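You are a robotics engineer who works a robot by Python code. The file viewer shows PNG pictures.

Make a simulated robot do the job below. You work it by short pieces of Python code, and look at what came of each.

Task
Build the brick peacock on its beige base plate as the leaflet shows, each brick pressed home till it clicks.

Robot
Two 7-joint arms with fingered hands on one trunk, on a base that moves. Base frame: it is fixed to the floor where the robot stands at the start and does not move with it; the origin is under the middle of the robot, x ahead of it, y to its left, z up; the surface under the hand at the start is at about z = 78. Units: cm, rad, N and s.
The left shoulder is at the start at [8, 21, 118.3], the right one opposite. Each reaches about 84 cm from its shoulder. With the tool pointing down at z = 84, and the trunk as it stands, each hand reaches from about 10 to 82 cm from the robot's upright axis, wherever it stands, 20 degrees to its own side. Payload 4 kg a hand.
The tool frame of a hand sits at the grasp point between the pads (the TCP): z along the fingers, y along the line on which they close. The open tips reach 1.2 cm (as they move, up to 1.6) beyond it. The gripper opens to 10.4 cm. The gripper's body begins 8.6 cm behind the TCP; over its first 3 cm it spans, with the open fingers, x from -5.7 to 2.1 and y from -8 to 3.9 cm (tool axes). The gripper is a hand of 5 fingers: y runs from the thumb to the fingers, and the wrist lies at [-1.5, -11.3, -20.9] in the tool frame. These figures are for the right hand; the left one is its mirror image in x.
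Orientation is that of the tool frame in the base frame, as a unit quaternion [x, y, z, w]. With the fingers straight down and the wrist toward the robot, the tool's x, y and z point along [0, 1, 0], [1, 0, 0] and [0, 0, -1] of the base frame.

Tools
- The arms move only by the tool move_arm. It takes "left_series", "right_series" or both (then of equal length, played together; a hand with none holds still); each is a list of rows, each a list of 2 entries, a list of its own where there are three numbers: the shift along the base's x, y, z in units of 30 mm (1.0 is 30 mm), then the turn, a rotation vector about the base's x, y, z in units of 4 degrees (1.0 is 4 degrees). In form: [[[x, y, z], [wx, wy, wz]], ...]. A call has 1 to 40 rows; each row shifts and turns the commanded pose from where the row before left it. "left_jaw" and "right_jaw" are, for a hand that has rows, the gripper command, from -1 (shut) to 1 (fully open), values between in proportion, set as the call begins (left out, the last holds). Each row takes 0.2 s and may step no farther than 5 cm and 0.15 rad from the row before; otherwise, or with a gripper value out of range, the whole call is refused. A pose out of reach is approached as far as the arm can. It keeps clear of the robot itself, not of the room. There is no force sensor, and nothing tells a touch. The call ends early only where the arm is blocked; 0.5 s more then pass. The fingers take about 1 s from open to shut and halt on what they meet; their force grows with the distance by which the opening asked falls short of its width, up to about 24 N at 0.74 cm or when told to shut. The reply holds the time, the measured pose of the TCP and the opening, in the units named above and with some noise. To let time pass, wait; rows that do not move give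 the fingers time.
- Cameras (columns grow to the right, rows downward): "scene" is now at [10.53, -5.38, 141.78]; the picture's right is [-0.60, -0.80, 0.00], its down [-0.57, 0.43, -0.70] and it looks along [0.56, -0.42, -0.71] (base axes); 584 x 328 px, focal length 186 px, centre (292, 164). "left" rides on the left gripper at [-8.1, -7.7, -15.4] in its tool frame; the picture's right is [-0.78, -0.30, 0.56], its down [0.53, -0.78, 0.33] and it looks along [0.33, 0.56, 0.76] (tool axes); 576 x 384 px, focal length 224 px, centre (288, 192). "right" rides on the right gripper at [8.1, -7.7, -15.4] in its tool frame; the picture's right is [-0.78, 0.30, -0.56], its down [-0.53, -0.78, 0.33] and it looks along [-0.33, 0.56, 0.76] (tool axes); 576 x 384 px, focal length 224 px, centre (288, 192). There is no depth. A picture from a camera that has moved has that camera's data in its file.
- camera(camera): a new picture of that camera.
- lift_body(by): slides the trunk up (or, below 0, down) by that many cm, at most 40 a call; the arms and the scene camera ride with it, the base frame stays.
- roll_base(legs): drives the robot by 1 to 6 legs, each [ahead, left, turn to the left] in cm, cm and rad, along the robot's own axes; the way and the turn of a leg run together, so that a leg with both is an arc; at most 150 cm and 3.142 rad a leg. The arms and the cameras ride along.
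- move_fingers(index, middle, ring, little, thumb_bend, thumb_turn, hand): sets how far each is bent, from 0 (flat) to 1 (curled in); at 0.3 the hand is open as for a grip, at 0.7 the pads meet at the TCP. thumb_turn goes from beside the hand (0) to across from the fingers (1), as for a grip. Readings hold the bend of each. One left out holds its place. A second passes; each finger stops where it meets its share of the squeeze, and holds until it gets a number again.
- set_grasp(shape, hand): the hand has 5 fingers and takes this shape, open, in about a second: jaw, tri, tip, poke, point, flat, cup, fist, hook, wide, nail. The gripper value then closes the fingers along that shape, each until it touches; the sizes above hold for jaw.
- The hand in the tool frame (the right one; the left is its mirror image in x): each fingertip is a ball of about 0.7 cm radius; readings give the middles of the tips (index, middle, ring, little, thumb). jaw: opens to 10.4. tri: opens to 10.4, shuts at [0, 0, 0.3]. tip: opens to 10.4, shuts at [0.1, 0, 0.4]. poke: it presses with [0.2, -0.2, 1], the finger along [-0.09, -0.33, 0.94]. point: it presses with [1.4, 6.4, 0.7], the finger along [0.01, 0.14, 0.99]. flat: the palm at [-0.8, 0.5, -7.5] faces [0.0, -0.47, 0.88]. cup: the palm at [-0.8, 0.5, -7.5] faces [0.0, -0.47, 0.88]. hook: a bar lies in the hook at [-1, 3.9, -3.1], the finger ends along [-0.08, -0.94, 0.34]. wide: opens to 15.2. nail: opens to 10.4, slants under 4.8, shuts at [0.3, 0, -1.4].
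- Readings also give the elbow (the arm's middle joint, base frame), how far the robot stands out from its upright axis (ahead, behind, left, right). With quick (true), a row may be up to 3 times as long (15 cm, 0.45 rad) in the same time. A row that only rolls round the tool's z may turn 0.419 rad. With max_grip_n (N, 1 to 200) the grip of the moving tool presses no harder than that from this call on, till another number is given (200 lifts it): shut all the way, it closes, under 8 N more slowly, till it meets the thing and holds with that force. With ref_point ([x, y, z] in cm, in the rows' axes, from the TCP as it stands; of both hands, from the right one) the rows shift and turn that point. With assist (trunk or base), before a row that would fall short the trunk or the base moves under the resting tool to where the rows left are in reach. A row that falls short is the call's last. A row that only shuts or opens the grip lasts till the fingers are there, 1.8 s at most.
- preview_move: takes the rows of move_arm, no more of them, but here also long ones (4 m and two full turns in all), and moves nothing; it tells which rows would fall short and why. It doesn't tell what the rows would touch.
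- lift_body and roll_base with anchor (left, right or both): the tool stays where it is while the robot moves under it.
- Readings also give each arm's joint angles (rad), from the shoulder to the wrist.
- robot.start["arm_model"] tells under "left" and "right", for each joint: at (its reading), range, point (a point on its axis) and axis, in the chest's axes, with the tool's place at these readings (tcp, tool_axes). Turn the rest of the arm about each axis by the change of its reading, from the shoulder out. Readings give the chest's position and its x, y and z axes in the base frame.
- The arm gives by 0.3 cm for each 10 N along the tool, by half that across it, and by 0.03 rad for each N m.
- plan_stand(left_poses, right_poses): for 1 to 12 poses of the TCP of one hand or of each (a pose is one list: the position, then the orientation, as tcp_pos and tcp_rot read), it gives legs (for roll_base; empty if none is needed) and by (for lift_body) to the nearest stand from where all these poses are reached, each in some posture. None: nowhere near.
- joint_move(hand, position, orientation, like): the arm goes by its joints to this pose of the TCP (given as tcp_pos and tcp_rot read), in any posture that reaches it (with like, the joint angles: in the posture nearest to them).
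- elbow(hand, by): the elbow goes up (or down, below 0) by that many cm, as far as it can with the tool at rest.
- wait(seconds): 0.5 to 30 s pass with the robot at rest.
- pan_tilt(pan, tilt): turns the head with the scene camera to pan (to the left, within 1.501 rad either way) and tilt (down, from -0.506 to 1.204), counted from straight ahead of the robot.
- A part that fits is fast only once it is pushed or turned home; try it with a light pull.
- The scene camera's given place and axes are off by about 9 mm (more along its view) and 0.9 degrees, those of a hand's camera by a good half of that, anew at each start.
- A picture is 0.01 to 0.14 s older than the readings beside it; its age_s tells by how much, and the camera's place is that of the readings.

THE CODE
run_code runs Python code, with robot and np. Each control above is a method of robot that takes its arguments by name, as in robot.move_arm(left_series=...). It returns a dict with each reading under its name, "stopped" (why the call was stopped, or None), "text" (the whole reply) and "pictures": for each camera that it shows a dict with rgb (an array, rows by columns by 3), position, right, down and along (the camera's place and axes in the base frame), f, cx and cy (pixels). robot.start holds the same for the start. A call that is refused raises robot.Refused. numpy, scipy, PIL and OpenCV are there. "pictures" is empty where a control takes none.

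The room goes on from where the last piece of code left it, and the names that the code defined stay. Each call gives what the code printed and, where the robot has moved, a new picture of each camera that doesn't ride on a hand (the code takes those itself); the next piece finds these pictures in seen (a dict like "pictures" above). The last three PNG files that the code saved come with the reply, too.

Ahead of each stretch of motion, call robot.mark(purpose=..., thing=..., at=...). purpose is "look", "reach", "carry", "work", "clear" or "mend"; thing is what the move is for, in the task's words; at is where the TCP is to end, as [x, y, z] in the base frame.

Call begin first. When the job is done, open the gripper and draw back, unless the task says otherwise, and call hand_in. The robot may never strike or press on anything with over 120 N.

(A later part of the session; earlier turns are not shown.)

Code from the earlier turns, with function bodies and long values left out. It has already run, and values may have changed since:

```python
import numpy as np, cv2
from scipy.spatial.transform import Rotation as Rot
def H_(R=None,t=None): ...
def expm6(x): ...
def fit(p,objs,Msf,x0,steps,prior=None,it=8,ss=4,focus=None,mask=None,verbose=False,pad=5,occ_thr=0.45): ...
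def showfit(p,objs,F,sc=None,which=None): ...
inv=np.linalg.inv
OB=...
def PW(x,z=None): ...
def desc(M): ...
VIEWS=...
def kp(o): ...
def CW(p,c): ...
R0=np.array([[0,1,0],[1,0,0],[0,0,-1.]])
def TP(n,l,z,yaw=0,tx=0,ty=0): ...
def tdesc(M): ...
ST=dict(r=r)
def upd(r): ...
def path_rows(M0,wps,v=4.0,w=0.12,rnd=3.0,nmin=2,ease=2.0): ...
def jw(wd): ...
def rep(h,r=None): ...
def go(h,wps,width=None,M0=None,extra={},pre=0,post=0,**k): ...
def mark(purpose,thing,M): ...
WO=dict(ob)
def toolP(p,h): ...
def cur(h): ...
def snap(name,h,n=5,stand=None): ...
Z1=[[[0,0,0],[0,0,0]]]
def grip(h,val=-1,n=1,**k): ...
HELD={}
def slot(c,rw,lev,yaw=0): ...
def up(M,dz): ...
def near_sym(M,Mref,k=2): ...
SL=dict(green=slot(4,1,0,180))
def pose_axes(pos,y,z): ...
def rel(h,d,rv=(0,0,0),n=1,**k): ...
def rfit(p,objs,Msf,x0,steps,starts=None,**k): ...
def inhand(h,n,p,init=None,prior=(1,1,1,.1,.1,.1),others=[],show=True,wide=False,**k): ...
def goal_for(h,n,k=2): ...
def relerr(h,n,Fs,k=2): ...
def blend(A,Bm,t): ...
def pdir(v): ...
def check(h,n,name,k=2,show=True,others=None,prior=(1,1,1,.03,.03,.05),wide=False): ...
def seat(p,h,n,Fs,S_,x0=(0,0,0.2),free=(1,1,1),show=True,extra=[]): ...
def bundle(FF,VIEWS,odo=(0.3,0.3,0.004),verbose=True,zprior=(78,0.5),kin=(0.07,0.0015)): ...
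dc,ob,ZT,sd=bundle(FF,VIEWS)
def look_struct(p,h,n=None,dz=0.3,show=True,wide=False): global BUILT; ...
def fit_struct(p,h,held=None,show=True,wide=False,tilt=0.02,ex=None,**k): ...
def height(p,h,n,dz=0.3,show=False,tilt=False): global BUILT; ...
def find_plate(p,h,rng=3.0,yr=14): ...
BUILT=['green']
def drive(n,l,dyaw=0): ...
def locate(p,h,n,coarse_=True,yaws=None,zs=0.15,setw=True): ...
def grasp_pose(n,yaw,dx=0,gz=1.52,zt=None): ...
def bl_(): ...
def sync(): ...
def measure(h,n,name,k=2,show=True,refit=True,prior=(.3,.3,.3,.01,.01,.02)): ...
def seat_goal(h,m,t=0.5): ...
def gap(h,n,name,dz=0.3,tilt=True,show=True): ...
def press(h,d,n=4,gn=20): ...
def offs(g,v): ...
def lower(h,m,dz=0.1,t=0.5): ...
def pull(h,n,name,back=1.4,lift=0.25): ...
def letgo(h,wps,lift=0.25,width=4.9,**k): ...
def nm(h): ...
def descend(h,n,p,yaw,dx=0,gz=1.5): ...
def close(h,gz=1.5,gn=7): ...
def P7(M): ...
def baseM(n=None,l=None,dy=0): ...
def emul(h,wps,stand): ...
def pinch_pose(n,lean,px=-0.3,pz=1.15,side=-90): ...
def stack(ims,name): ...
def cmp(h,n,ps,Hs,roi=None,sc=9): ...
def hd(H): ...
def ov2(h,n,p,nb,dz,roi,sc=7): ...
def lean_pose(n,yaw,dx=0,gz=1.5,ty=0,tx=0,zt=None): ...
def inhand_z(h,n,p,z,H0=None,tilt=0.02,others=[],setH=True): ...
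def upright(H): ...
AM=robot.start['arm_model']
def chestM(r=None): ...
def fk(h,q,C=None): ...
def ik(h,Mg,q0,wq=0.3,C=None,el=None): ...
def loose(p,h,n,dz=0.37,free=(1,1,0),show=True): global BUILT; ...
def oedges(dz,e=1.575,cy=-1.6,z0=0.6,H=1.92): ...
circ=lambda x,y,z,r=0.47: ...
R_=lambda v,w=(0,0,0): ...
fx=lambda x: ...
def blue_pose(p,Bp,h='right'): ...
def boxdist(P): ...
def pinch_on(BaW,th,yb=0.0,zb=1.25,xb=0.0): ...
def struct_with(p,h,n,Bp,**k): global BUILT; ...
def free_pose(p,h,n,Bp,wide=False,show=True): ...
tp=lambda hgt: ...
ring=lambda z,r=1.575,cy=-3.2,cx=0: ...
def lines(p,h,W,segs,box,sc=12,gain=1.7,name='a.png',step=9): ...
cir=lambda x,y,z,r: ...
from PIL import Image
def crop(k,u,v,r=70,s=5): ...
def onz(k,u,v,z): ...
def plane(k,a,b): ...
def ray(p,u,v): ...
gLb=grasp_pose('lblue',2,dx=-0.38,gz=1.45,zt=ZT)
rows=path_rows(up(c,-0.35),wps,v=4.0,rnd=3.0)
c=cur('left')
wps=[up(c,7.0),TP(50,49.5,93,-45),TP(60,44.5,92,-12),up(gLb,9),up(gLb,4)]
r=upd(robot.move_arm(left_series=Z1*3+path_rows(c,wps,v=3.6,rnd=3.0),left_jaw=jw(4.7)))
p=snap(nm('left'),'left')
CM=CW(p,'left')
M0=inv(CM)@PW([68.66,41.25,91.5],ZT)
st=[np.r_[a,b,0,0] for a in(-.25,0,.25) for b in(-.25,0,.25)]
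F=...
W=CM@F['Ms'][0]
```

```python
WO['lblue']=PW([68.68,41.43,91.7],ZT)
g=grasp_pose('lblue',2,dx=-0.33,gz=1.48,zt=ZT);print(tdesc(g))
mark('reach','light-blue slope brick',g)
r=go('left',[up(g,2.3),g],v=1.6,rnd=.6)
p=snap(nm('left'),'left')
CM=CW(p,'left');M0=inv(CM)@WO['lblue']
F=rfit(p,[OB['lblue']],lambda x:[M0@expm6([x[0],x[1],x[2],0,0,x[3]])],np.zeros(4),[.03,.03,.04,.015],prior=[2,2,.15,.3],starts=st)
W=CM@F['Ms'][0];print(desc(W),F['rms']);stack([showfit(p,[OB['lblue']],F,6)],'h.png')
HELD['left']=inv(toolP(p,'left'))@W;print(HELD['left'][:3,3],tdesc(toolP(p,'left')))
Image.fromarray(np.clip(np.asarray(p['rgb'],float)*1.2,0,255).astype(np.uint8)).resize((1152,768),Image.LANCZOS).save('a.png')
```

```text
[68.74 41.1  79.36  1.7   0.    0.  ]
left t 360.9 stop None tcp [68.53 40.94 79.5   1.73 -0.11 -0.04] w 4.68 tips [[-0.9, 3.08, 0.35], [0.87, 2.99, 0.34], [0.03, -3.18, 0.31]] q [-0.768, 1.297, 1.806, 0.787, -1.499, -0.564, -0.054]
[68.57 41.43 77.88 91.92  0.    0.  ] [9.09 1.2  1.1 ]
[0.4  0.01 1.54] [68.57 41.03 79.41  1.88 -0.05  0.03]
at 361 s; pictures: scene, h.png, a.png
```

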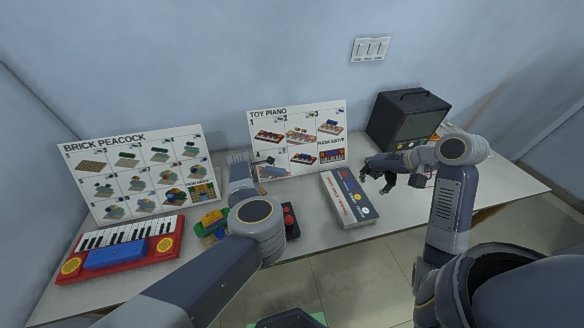

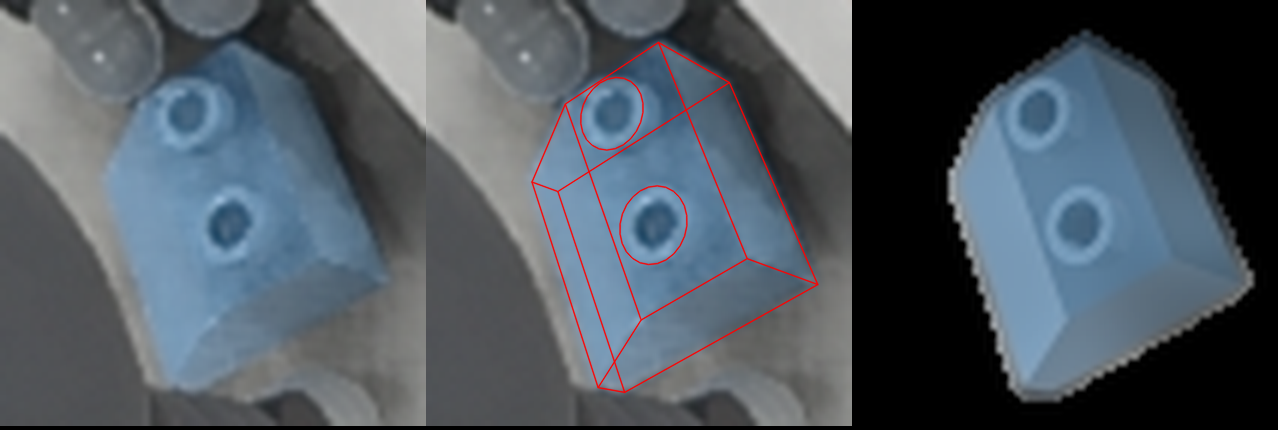

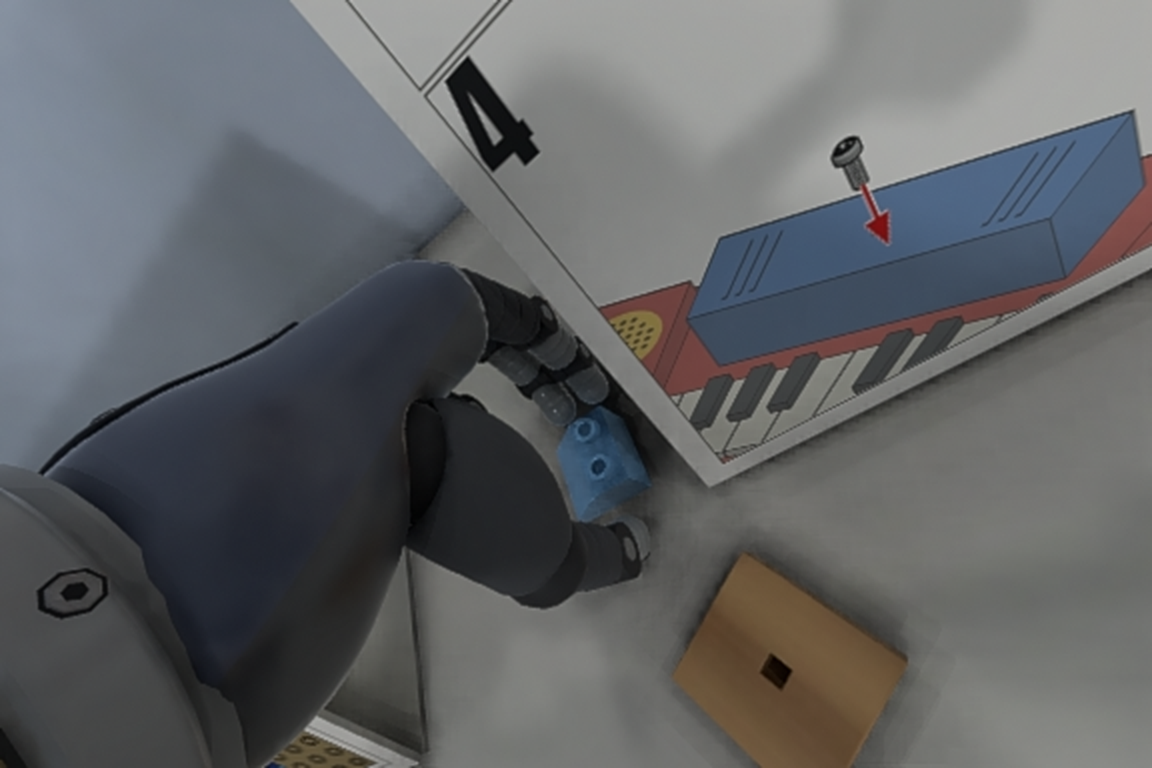

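```python
WO['lblue']=W
r=close('left',gz=1.46,gn=7)
p=snap(nm('left'),'left')
zt=toolP(p,'left')[2,3]-ZT;print('tool over table',zt)
H0=HELD['left'].copy()
F=inhand('left','lblue',p,prior=(1,1,1,.1,.1,.1),wide=True)
Hf=HELD['left'].copy()
F2=inhand_z('left','lblue',p,zt,H0=Hf)
Image.fromarray(np.clip(np.asarray(p['rgb'],float)*1.2,0,255).astype(np.uint8)[150:330,220:400]).resize((900,900),Image.LANCZOS).save('a.png')
```

```text
left t 363.0 stop None tcp [68.64 40.86 79.42  1.73 -0.11 -0.04] w 2.69 tips [[-0.9, 1.95, 0.42], [0.78, 2.0, 0.39], [0.13, -2.27, 0.35]] q [-0.766, 1.295, 1.806, 0.782, -1.499, -0.562, -0.052]
tool over table 1.4695008105657195
in hand [ 0.34 -0.04  1.33] ypr [89.79  0.1   0.34] world [68.49 41.44 78.01 91.72  0.07  0.27] [8.84 1.1  1.  ]
in hand [0.41 0.05 1.47] ypr [89.59  0.04 -0.13] [8.96 1.12 1.01]
at 363 s; pictures: scene, h.png, a.png
```

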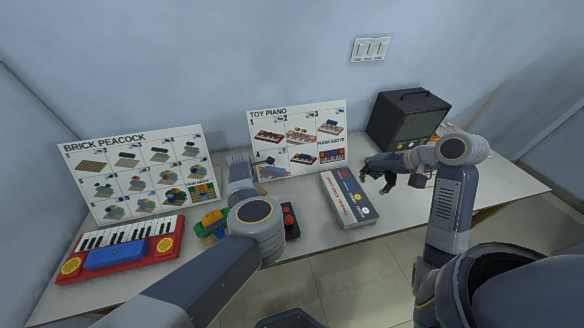

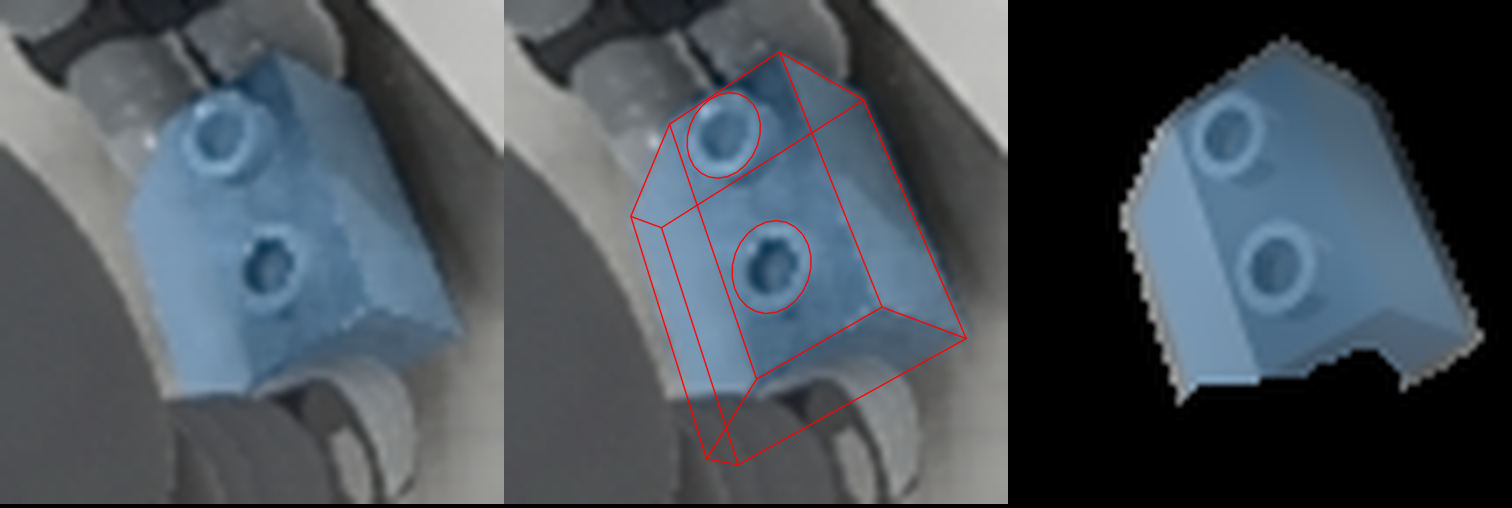

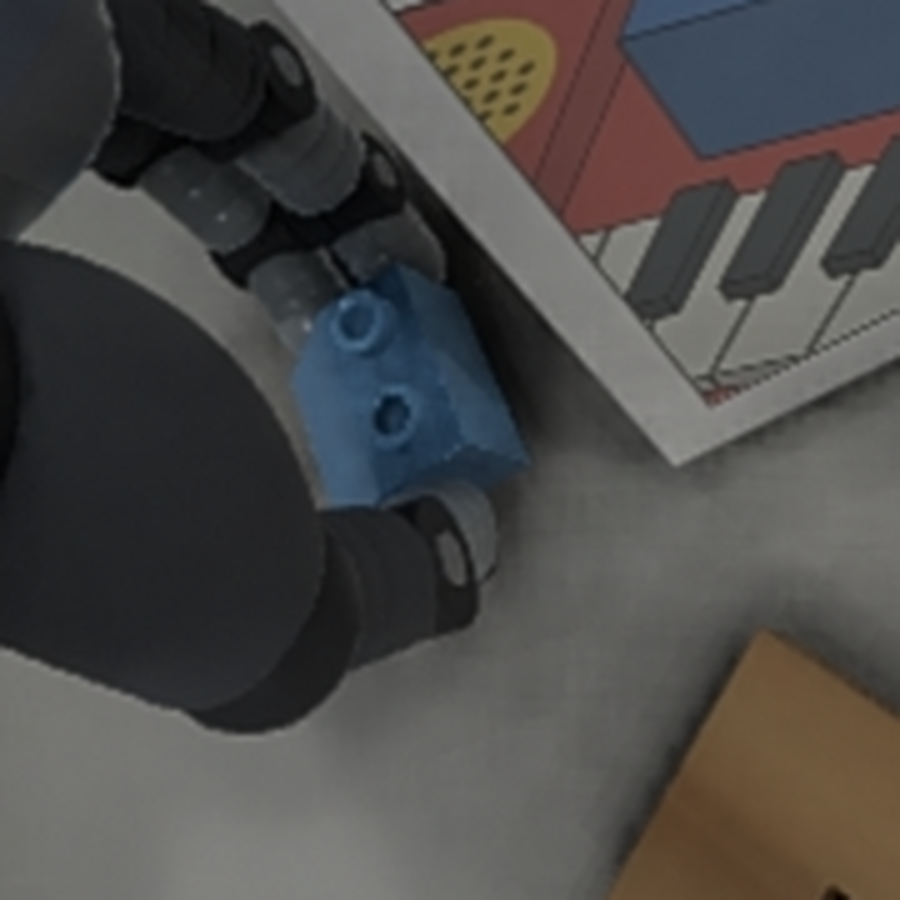

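```python
HELD['left']=upright(HELD['left']);HL0=HELD['left'].copy()
ST['yawpref']=113
G=goal_for('left','lblue',1);print(tdesc(G))
c=cur('left')
wps=[up(c,7),TP(60,44.5,91.5,25),TP(50,49.5,92,80),up(G,5.5),up(G,2.8)]
rows=path_rows(c,wps,v=3.4,rnd=3.0,w=0.125);print(len(rows))
r=robot.preview_move(left_series=rows);print(r['text'][:900])
q=ST['r']['left_joint angles']
for M in wps:
    q,e,el,wr=ik('left',M,q);print(np.round(q,2),round(e,2),el,wr)
print(AM['left']['range'])
```

```text
[ 44.32  52.15  85.71 112.99   0.     0.  ]
20
every row is in reach
left fingertips at the last pose, as now bent (base frame): [[70.2, 0.4, 88.1], [68.7, 1.1, 88.1], [65.9, -0.5, 94.8], [64.9, 0.0, 95.4], [67.3, -2.9, 88.2]]
[-0.81  1.43  1.78  0.91 -1.51 -0.67 -0.12] 0.0 [ 28.51  36.94 114.81] [ 57.13  42.2  107.25]
[-1.12  1.48  1.68  1.35 -1.67 -0.82  0.27] 0.0 [ 20.63  32.06 116.05] [ 49.08  41.07 112.42]
[-1.23  1.36  1.53  1.41 -1.97 -1.37  1.29] 0.01 [ 17.33  31.52 112.34] [ 46.55  38.59 112.92]
[-1.18  1.37  1.56  1.42 -2.   -1.65  1.71] 0.0 [ 18.75  31.94 112.43] [ 47.37  41.12 112.12]
[-1.18  1.32  1.6   1.4  -1.96 -1.61  1.75] 0.0 [ 18.71  32.23 111.17] [ 47.38  41.12 109.42]
[[-1.8675, 1.8675], [-1.15192, 2.16421], [-2.56563, 2.56563], [0.03491, 2.56563], [-2.86234, 2.86234], [-2.00713, 2.00713], [-3.00197, 3.00197]]
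at 363 s; pictures: scene
```

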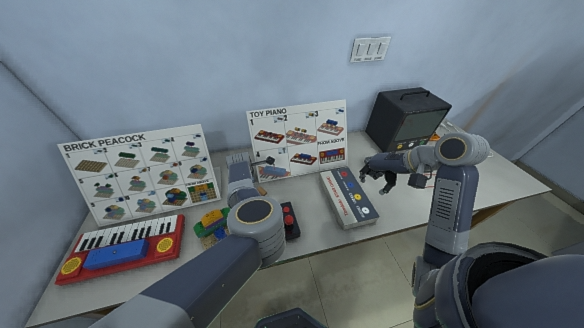

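```python
mark('carry','light-blue slope brick',G)
r=upd(robot.move_arm(left_series=rows));rep('left')
p=snap(nm('left'),'left')
Image.fromarray(np.clip(np.asarray(p['rgb'],float)*1.2,0,255).astype(np.uint8)).resize((1152,768),Image.LANCZOS).save('a.png')
Fs=fit_struct(p,'left',held='lblue',wide=True)
```

```text
left t 367.5 stop None tcp [ 44.46  52.1   88.6  112.97  -0.14  -0.08] w 2.55 tips [[-0.94, 2.1, 0.36], [0.78, 2.0, 0.39], [-0.03, -2.24, 0.25]] q [-1.187, 1.34, 1.627, 1.405, -1.988, -1.592, 1.758]
Traceback (most recent call last):
  File "code201", line 5, in <module>
    Fs=fit_struct(p,'left',held='lblue',wide=True)
  File "code48", line 20, in fit_struct
    F=rfit(p,objs,lambda x:[M0@expm6(x)@A for A in loc]+exm,np.zeros(6),[.03,.03,.04,.008,.008,.008],starts=st,prior=(2,2,2,tilt,tilt,.2),focus=[i for i,n in enumerate(names) if n!=ex],ss=3,mask=mask,**k)
  File "code36", line 8, in rfit
    F=fit(p,objs,Msf,x,steps,**k);dx=F['x']-x;x=F['x']
IndexError: only integers, slices (`:`), ellipsis (`...`), numpy.newaxis (`None`) and integer or boolean arrays are valid indices
at 367 s; pictures: scene, a.png
```

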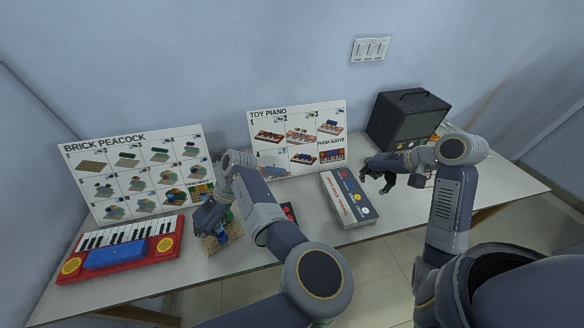

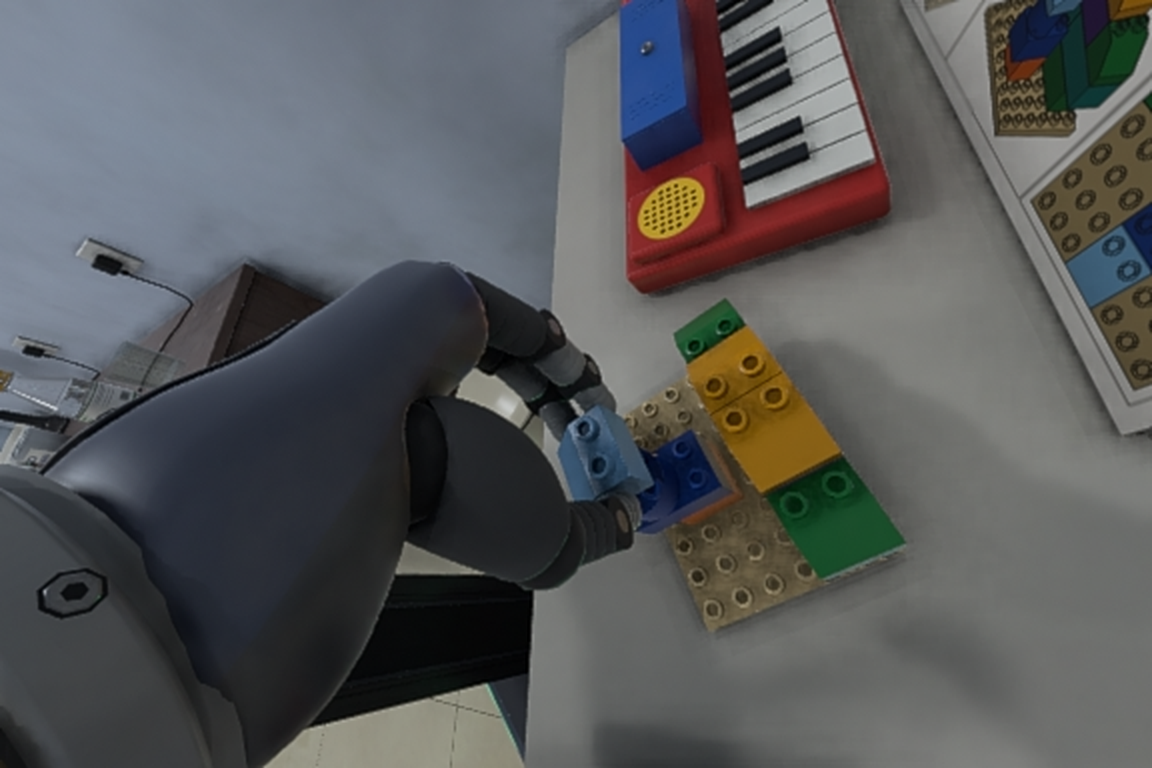

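```python
print(fit, type(fit), getattr(fit,'__code__',None))
import dis, linecache
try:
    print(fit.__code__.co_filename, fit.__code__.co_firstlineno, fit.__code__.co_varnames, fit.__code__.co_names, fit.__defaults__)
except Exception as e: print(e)
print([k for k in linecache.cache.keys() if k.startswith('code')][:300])
```

```text
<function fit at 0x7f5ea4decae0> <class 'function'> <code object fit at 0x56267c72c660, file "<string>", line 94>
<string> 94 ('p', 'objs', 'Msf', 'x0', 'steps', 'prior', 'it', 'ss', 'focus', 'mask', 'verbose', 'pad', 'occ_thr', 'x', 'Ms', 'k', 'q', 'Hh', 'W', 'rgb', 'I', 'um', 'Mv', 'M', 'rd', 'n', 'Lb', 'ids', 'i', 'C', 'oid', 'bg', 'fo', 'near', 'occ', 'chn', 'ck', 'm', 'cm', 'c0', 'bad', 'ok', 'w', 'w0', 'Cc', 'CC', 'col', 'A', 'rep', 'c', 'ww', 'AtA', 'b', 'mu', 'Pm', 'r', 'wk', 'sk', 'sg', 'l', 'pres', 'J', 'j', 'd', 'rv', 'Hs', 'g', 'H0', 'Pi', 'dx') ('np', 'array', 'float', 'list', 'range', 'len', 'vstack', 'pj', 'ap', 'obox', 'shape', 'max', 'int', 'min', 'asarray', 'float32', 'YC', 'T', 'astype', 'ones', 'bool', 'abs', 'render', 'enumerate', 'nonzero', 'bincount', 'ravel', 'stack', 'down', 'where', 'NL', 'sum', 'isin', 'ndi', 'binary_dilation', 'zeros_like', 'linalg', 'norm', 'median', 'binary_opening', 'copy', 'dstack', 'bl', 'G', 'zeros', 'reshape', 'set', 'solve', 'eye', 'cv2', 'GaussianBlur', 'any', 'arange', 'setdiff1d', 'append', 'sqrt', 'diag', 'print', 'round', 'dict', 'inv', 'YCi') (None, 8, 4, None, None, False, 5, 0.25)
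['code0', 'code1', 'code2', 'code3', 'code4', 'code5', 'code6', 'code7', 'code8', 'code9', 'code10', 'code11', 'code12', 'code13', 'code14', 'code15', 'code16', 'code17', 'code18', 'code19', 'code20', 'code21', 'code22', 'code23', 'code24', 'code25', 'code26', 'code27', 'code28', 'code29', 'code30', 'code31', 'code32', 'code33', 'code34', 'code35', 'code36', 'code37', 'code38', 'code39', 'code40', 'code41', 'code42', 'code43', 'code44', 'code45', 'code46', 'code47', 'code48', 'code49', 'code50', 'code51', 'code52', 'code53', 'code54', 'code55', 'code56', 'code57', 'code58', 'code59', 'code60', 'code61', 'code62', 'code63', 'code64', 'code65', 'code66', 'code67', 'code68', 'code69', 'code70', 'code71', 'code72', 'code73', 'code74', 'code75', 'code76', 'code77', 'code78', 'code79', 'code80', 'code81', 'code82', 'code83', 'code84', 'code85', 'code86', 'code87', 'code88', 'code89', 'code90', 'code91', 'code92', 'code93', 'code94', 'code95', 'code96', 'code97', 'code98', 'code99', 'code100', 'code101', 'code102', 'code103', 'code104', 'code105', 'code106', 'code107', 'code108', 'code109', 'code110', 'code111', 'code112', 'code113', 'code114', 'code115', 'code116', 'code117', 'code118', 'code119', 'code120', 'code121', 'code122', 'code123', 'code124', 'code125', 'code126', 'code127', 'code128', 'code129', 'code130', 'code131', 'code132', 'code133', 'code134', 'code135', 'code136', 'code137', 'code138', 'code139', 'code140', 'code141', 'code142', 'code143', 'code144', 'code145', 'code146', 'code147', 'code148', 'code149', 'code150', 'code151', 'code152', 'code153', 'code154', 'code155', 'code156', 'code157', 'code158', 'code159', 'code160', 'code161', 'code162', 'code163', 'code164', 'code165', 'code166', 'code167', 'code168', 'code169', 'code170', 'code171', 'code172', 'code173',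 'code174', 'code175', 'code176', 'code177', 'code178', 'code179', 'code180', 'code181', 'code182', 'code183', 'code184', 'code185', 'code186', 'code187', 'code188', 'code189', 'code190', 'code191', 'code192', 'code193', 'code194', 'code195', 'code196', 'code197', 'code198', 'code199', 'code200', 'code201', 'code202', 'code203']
at 367 s; pictures: none, as the robot has not moved
```

```python
import re
GL=G.copy()
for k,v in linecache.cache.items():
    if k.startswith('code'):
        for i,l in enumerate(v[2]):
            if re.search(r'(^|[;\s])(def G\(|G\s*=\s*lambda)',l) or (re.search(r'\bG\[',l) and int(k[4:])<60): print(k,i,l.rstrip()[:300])
```

```text
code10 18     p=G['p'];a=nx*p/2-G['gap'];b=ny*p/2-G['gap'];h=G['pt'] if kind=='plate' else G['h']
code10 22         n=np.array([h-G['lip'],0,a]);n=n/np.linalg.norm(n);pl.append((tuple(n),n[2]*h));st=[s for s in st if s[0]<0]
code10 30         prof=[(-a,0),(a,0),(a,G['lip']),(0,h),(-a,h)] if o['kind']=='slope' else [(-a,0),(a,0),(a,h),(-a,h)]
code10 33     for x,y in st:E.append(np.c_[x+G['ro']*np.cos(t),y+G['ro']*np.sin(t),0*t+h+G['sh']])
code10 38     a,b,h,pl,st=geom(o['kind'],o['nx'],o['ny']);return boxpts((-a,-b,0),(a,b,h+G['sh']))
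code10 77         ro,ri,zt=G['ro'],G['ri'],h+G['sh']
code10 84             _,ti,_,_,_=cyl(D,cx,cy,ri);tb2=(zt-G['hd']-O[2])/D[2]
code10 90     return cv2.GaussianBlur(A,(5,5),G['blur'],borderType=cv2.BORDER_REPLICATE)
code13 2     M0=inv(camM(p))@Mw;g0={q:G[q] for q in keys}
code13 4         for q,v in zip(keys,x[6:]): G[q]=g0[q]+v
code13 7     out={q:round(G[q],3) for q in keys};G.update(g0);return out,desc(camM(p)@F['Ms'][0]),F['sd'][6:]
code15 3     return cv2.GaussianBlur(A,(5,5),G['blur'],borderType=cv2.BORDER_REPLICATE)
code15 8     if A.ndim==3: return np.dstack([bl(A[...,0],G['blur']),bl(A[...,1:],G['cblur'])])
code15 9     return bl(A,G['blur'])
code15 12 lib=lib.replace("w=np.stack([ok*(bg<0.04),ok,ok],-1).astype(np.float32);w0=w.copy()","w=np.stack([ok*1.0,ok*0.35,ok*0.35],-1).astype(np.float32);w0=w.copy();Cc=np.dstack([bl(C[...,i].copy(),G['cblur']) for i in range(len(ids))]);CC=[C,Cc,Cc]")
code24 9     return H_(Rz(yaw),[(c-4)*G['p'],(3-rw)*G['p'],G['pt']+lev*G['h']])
at 367 s; pictures: none, as the robot has not moved
```

```python
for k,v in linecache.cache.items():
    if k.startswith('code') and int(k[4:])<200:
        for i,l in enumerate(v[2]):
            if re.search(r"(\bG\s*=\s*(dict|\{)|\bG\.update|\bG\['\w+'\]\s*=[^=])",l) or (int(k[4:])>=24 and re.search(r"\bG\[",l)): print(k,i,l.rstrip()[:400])
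import gc
ds=[o for o in gc.get_objects() if isinstance(o,dict) and 'cblur' in o and 'lip' in o]
print(ds)
```

```text
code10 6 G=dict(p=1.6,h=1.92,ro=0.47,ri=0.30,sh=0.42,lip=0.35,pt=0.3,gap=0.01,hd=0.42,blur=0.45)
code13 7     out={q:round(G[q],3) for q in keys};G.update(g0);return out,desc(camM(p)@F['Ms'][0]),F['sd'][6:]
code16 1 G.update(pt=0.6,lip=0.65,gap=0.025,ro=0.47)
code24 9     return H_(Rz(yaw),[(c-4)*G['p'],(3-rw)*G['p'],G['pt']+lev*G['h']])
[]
at 367 s; pictures: none, as the robot has not moved
```

```python
G=dict(p=1.6,h=1.92,ro=0.47,ri=0.30,sh=0.45,lip=0.65,pt=0.6,gap=0.025,hd=0.42,blur=0.3,cblur=1.0)
p=snap(nm('left'),'left')
Fs=fit_struct(p,'left',held='lblue',wide=True)
WO['plate']=Fs['W'];sync()
HELD['left']=HL0.copy()
F=inhand('left','lblue',p,others=['plate']+BUILT,wide=True);Hf=HELD['left'].copy();relerr('left','lblue',Fs,1)
for z in (1.3,1.45):
    inhand_z('left','lblue',p,z,H0=Hf,tilt=0.1,others=['plate']+BUILT);relerr('left','lblue',Fs,1)
```

```text
plate [ 46.8   53.24  77.93 -66.61   0.17   0.17] [10.31  1.97  1.74]
in hand [ 0.22 -0.1   1.26] ypr [91.32  0.73  0.1 ] world [  44.24   51.9    87.27 -155.68    0.94   -0.09] [14.81  1.46  1.36]
brick off its slot (plate axes: right, back, up; deg): [ 0.18  0.34  2.99  0.77 -0.06  0.93]
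in hand [ 0.24 -0.08  1.3 ] ypr [91.46  0.76  0.17] [14.84  1.46  1.35]
brick off its slot (plate axes: right, back, up; deg): [ 0.17  0.32  2.94  0.8  -0.13  1.07]
in hand [0.31 0.   1.45] ypr [91.36  0.8  -0.12] [15.22  1.51  1.37]
brick off its slot (plate axes: right, back, up; deg): [0.08 0.26 2.79 0.83 0.16 0.98]
at 367 s; pictures: f.png, h.png
```

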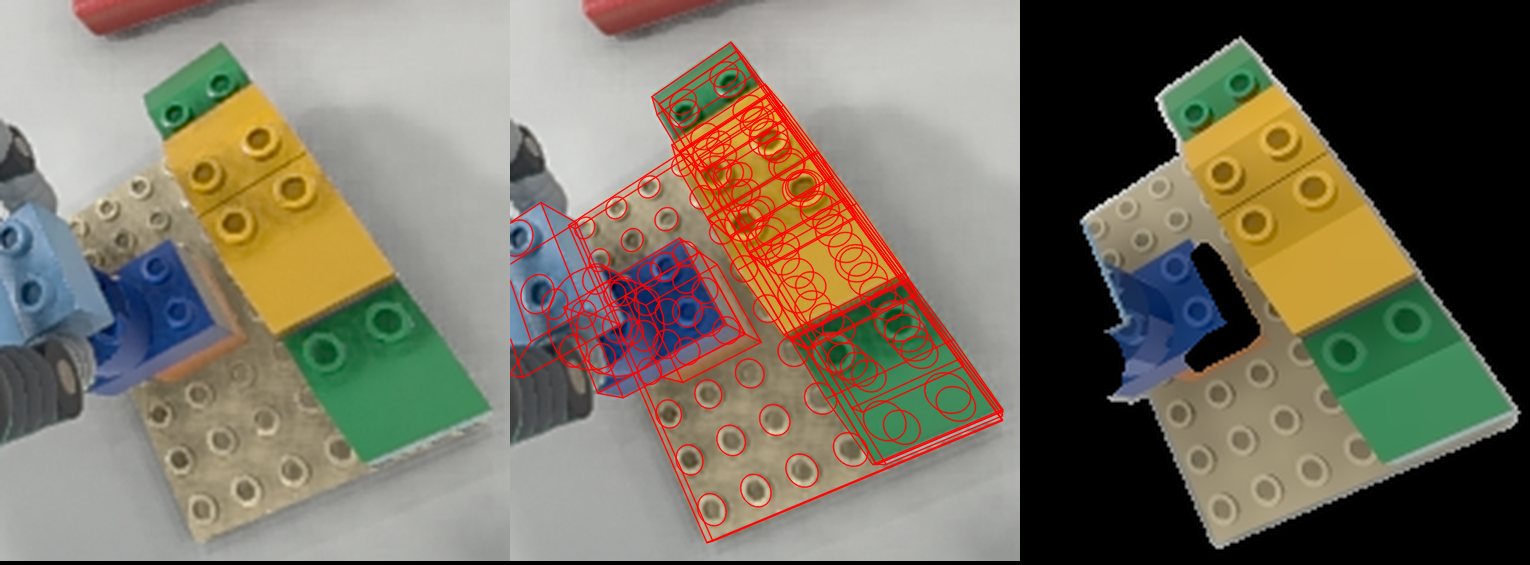

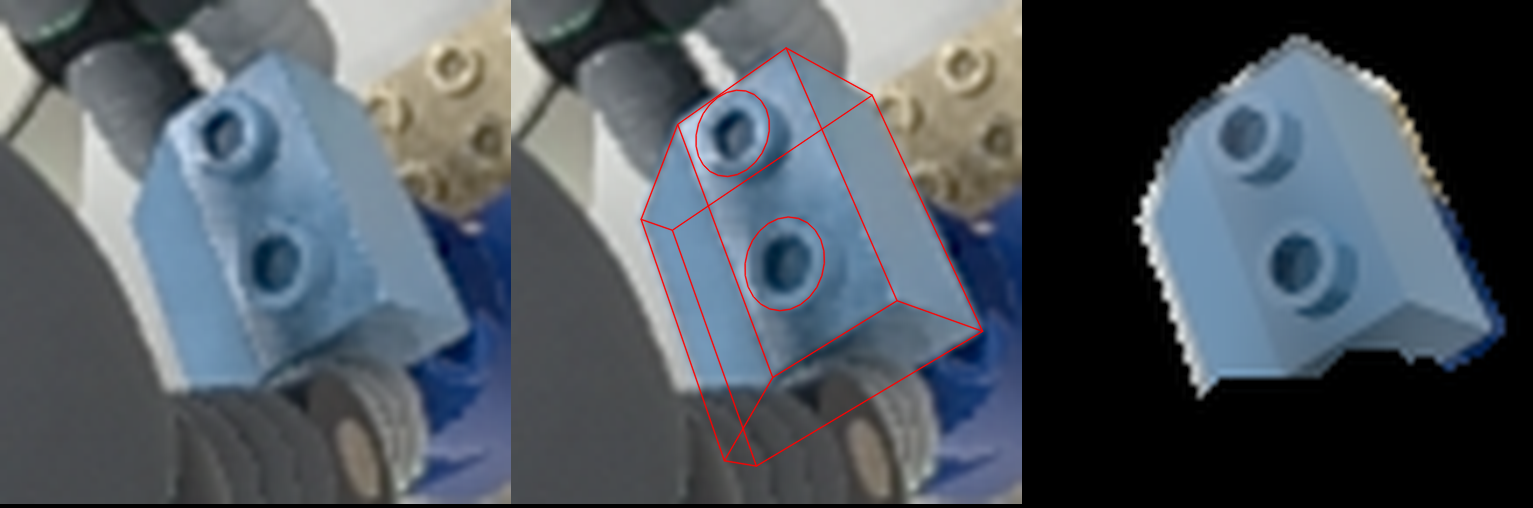

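```python
inhand_z('left','lblue',p,1.38,H0=Hf,tilt=0.05,others=['plate']+BUILT);relerr('left','lblue',Fs,1)
gs=Fs['W']@SL['lblue']@inv(HELD['left']);print(tdesc(gs))
mark('carry','light-blue slope brick',gs)
r=go('left',[up(gs,1.6),up(gs,0.85)],M0=toolP(p,'left'),v=0.9,rnd=.4,ease=1.0,w=0.05,post=1)
p=snap(nm('left'),'left')
Fs=fit_struct(p,'left',held='lblue');WO['plate']=Fs['W'];sync()
Hk=HELD['left'].copy()
F=inhand('left','lblue',p,others=['plate']+BUILT);Hf=HELD['left'].copy();relerr('left','lblue',Fs,1)
inhand_z('left','lblue',p,1.38,H0=Hf,tilt=0.05,others=['plate']+BUILT);relerr('left','lblue',Fs,1)
print(tdesc(toolP(p,'left')))
```

```text
in hand [ 0.27 -0.03  1.38] ypr [91.36  0.8  -0.2 ] [14.97  1.48  1.36]
brick off its slot (plate axes: right, back, up; deg): [0.11 0.29 2.86 0.84 0.24 0.98]
[ 44.11  52.08  85.66 112.03   0.05   0.63]
left t 368.6 stop None tcp [ 44.12  52.12  86.6  112.05   0.11   0.92] w 2.71 tips [[-0.94, 2.1, 0.36], [0.78, 2.0, 0.39], [-0.03, -2.24, 0.25]] q [-1.185, 1.319, 1.669, 1.395, -1.969, -1.557, 1.758]
plate [ 46.78  53.27  78.   -66.52   0.08   0.17] [10.44  1.95  1.72]
in hand [ 0.26 -0.08  1.28] ypr [90.18  0.61  0.91] world [  43.87   51.93   85.37 -157.73   -0.16    1.17] [12.98  1.51  1.46]
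brick off its slot (plate axes: right, back, up; deg): [ 0.06  0.02  1.02 -0.34 -1.25 -1.2 ]
in hand [ 0.3  -0.02  1.38] ypr [90.06  0.76  0.54] [12.99  1.55  1.48]
brick off its slot (plate axes: right, back, up; deg): [-0.   -0.02  0.92 -0.18 -0.89 -1.32]
[ 44.1   52.11  86.65 112.09   0.27   0.77]
at 369 s; pictures: scene, f.png, h.png
```

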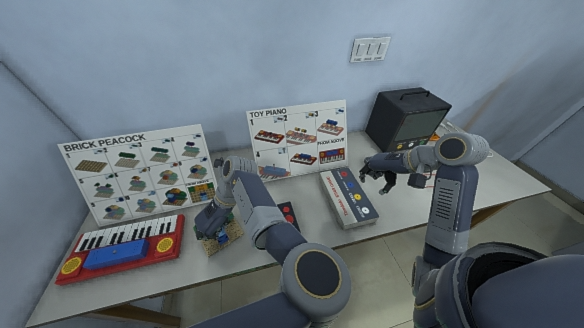

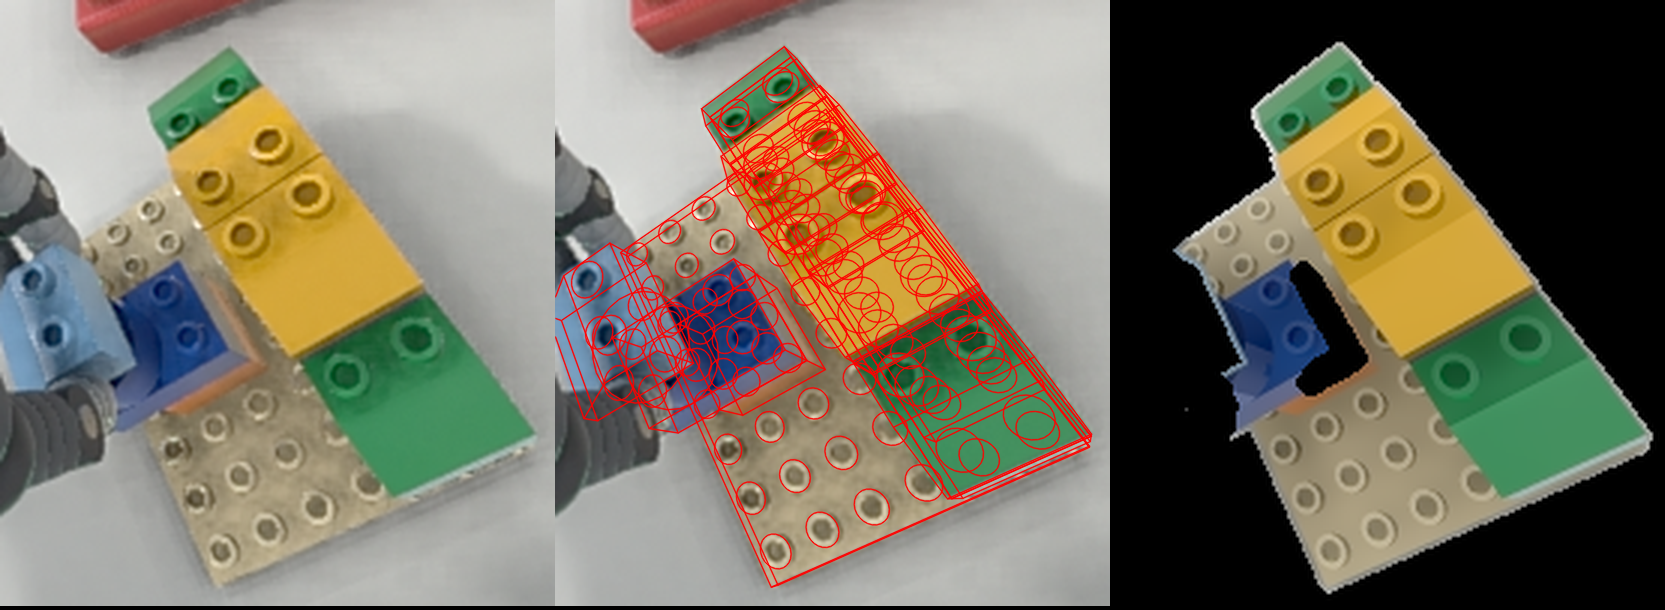

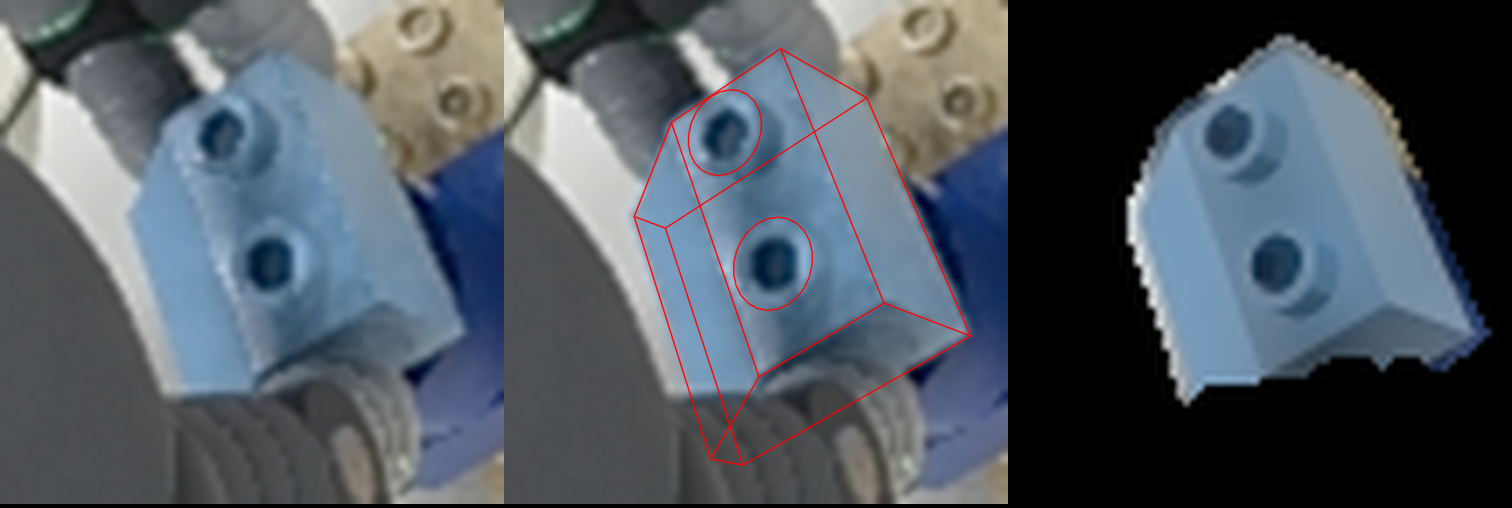

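```python
HELD['left']=H_(R0.T@Rot.from_euler('ZYX',[90.4,0.7,0.3],degrees=True).as_matrix(),[0.29,-0.04,1.36])
relerr('left','lblue',Fs,1)
gs=Fs['W']@SL['lblue']@inv(HELD['left']);M0=toolP(p,'left');print(tdesc(gs),tdesc(M0))
a=path_rows(M0,[up(gs,0.7)],v=0.5,ease=1.0,w=0.05,nmin=1)+path_rows(up(gs,0.7),[up(gs,0.15)],v=0.3,ease=1.0)+Z1
r=upd(robot.move_arm(left_series=a));rep('left')
p=snap(nm('left'),'left')
Fs,F=loose(p,'left','lblue',dz=0.37,free=(1,1,0))
Fs,F=loose(p,'left','lblue',dz=0.37,free=(1,1,1),show=False)
print(tdesc(toolP(p,'left')))
```

```text
brick off its slot (plate axes: right, back, up; deg): [ 0.02 -0.01  0.94 -0.25 -0.64 -0.98]
[ 44.1   52.13  85.71 113.08  -0.37   0.53] [ 44.1   52.11  86.65 112.09   0.27   0.77]
left t 369.7 stop None tcp [ 44.01  52.13  85.98 112.97  -0.64   0.27] w 2.68 tips [[-0.97, 2.0, 0.38], [0.78, 2.0, 0.39], [-0.03, -2.24, 0.25]] q [-1.183, 1.299, 1.672, 1.377, -1.963, -1.56, 1.792]
plate [ 46.77  53.38  77.96 -66.64   0.2    0.05] [10.19  2.04  1.72]
right,back [ 0.02 -0.02] dz 0.37 rot [-0.75 -0.58 -0.55] [11.97  1.53  1.44]
plate [ 46.77  53.38  77.96 -66.64   0.2    0.05] [10.19  2.04  1.72]
right,back [0.06 0.  ] dz 0.42474887891059737 rot [-0.71 -0.82 -0.46] [12.    1.53  1.44]
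[ 44.09  52.24  85.94 113.04  -0.61   0.38]
at 370 s; pictures: scene, h.png
```

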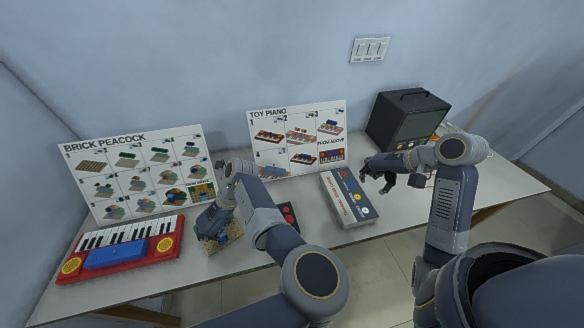

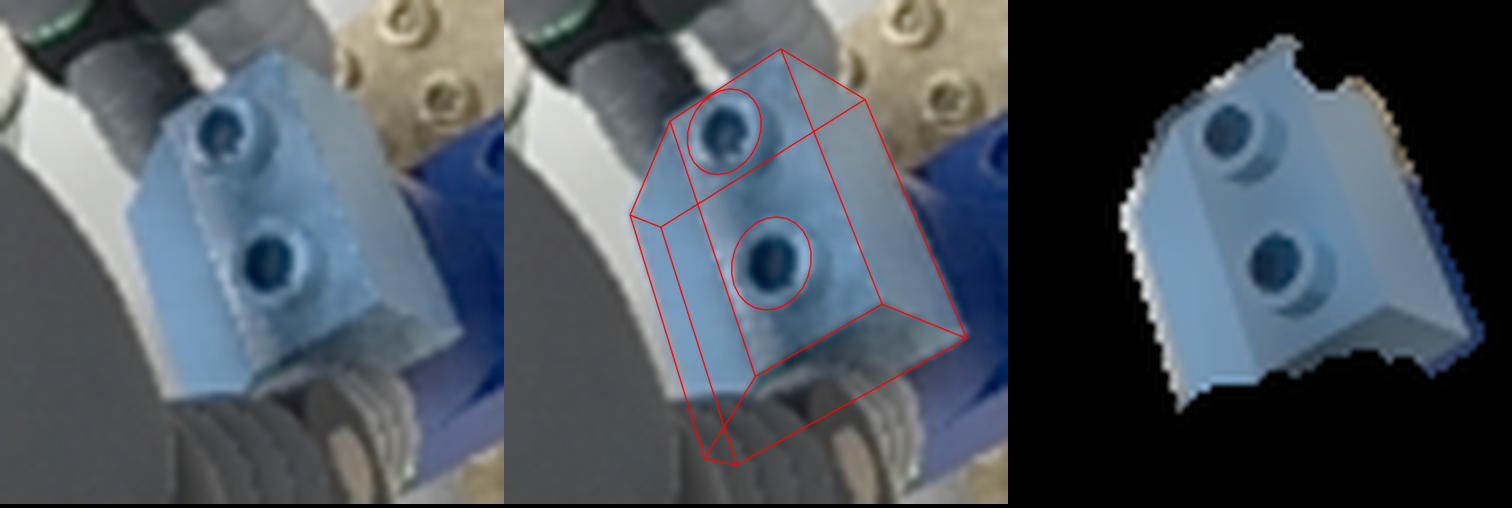

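```python
WO['plate']=Fs['W'];sync()
mark('work','light-blue slope brick',gs)
r=press('left',1.3,gn=15)
d=gap('left','lblue',nm('left'),dz=0.15)
print(d)
```

```text
left t 371.1 stop None tcp [ 44.07  52.08  85.33 112.97  -0.81   0.08] w 2.75 tips [[-0.89, 2.01, 0.28], [0.96, 1.98, 0.31], [0.06, -2.12, 0.33]] q [-1.178, 1.283, 1.674, 1.361, -1.951, -1.555, 1.805]
plate [ 46.75  53.46  77.93 -66.72   0.22   0.17] [9.92 1.99 1.69]
seat lblue [ 0.   -0.    0.02] [0. 0. 0.] [12.63  1.68  1.48]
  dz, tilt [ 0.02 -0.16  0.14]
chest tilt 0.0 tool [ 44.09  52.34  85.36 112.97  -0.68  -0.07]
0.024261774793693975
at 371 s; pictures: scene, h.png
```

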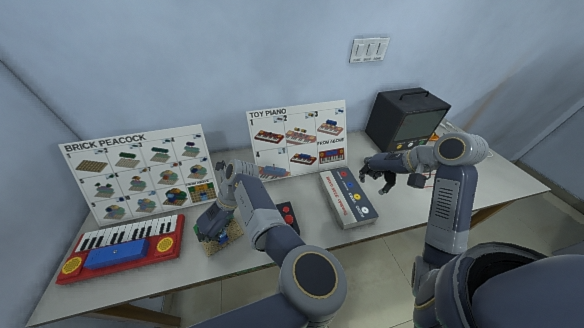

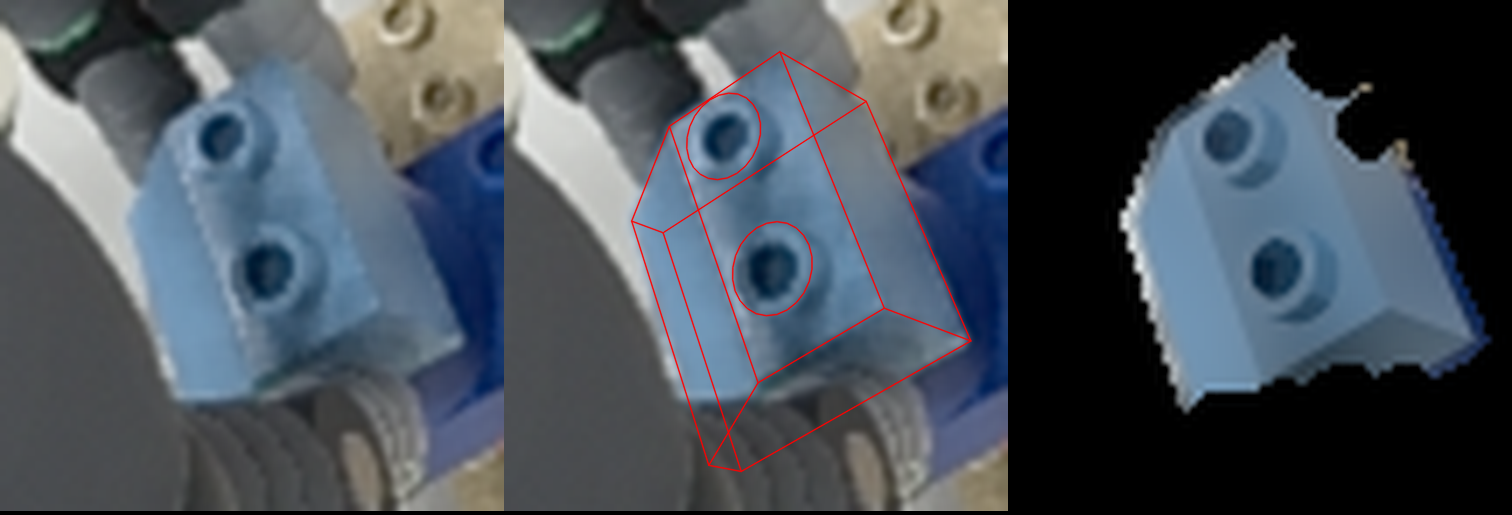

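```python
z0=toolP(VIEWS[list(VIEWS)[-1]][0],'left')[2,3]
d=pull('left','lblue',nm('left'),back=1.0,lift=0.45)
print(d,desc(WO['plate']))
p=VIEWS[list(VIEWS)[-1]][0]
Image.fromarray(np.clip(np.asarray(p['rgb'],float)*1.2,0,255).astype(np.uint8)[120:340,240:480]).resize((1080,990),Image.LANCZOS).save('a.png')
```

```text
left t 372.2 stop None tcp [ 44.07  52.2   85.87 112.99  -0.86   0.33] w 2.52 tips [[-0.92, 1.98, 0.32], [0.78, 1.94, 0.44], [0.02, -2.2, 0.39]] q [-1.18, 1.307, 1.679, 1.374, -1.974, -1.555, 1.794]
plate [ 46.71  53.28  78.06 -66.81   0.02  -0.61] [9.43 1.92 1.69]
seat lblue [ 0.   -0.    0.03] [0.   0.   0.01] [12.5   1.63  1.49]
chest tilt -0.0022 tool [ 44.08  52.2   85.74 112.96  -0.62   0.4 ]
0.02722254192025884 [ 46.71  53.28  78.06 -66.81   0.02  -0.61]
at 372 s; pictures: scene, a.png
```

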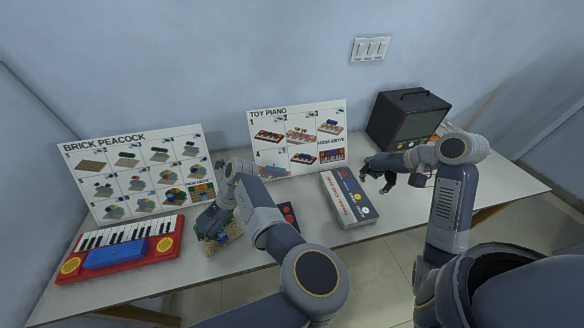

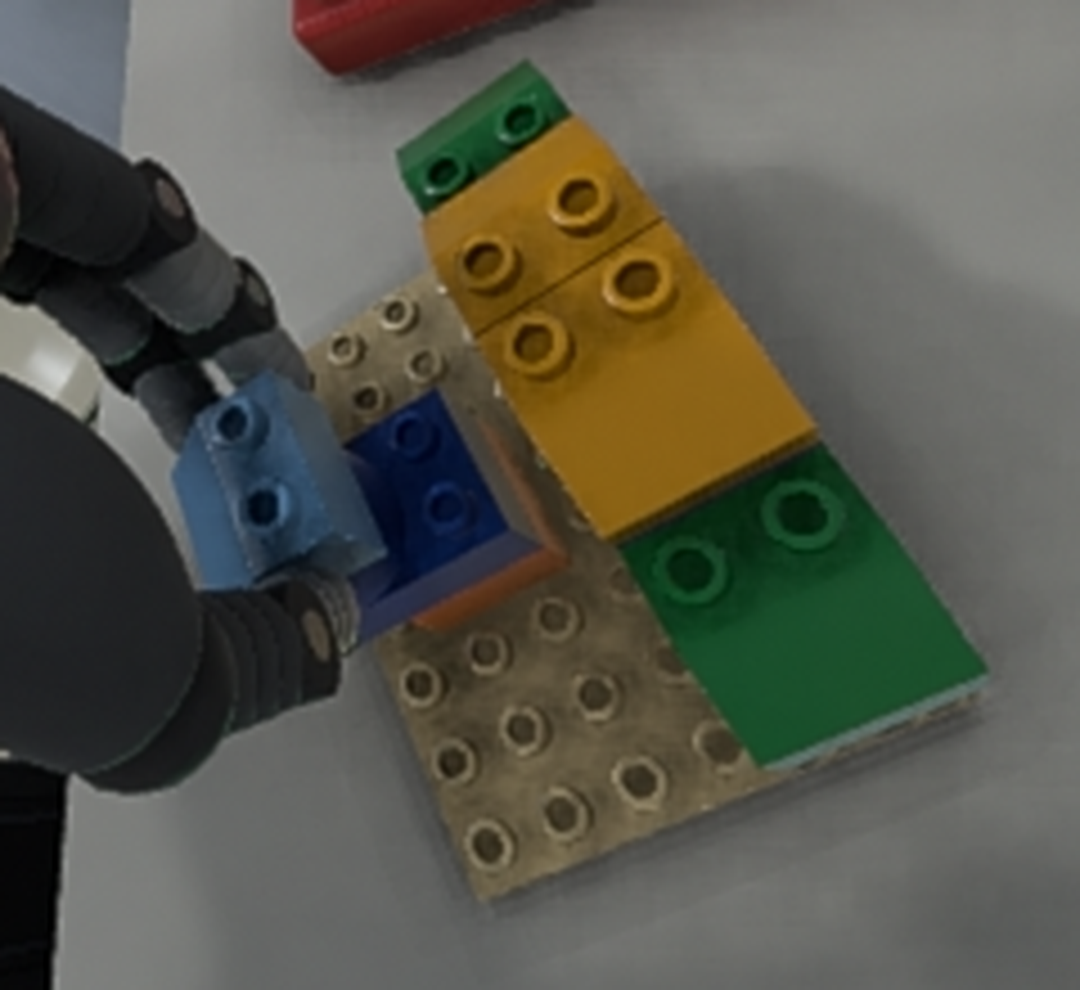

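```python
r=rel('left',[0,0,0.3],n=2,max_grip_n=10)
d=gap('left','lblue',nm('left'),dz=0.05,tilt=False,show=False)
print(d,desc(WO['plate']))
```

```text
left t 373.0 stop None tcp [ 44.07  52.21  86.15 112.96  -0.61   0.39] w 2.51 tips [[-0.92, 1.98, 0.32], [0.78, 1.94, 0.44], [0.02, -2.2, 0.39]] q [-1.183, 1.312, 1.674, 1.381, -1.976, -1.56, 1.789]
plate [ 46.64  53.21  78.22 -67.36  -0.32  -1.91] [12.3   2.06  1.73]
seat lblue [ 0.  -0.   0.1] [0.   0.   0.01] [12.16  1.93  1.67]
chest tilt -0.0021 tool [ 44.15  52.22  86.11 112.93  -0.63   0.5 ]
0.0955682693306218 [ 46.64  53.21  78.22 -67.36  -0.32  -1.91]
at 373 s; pictures: scene
```

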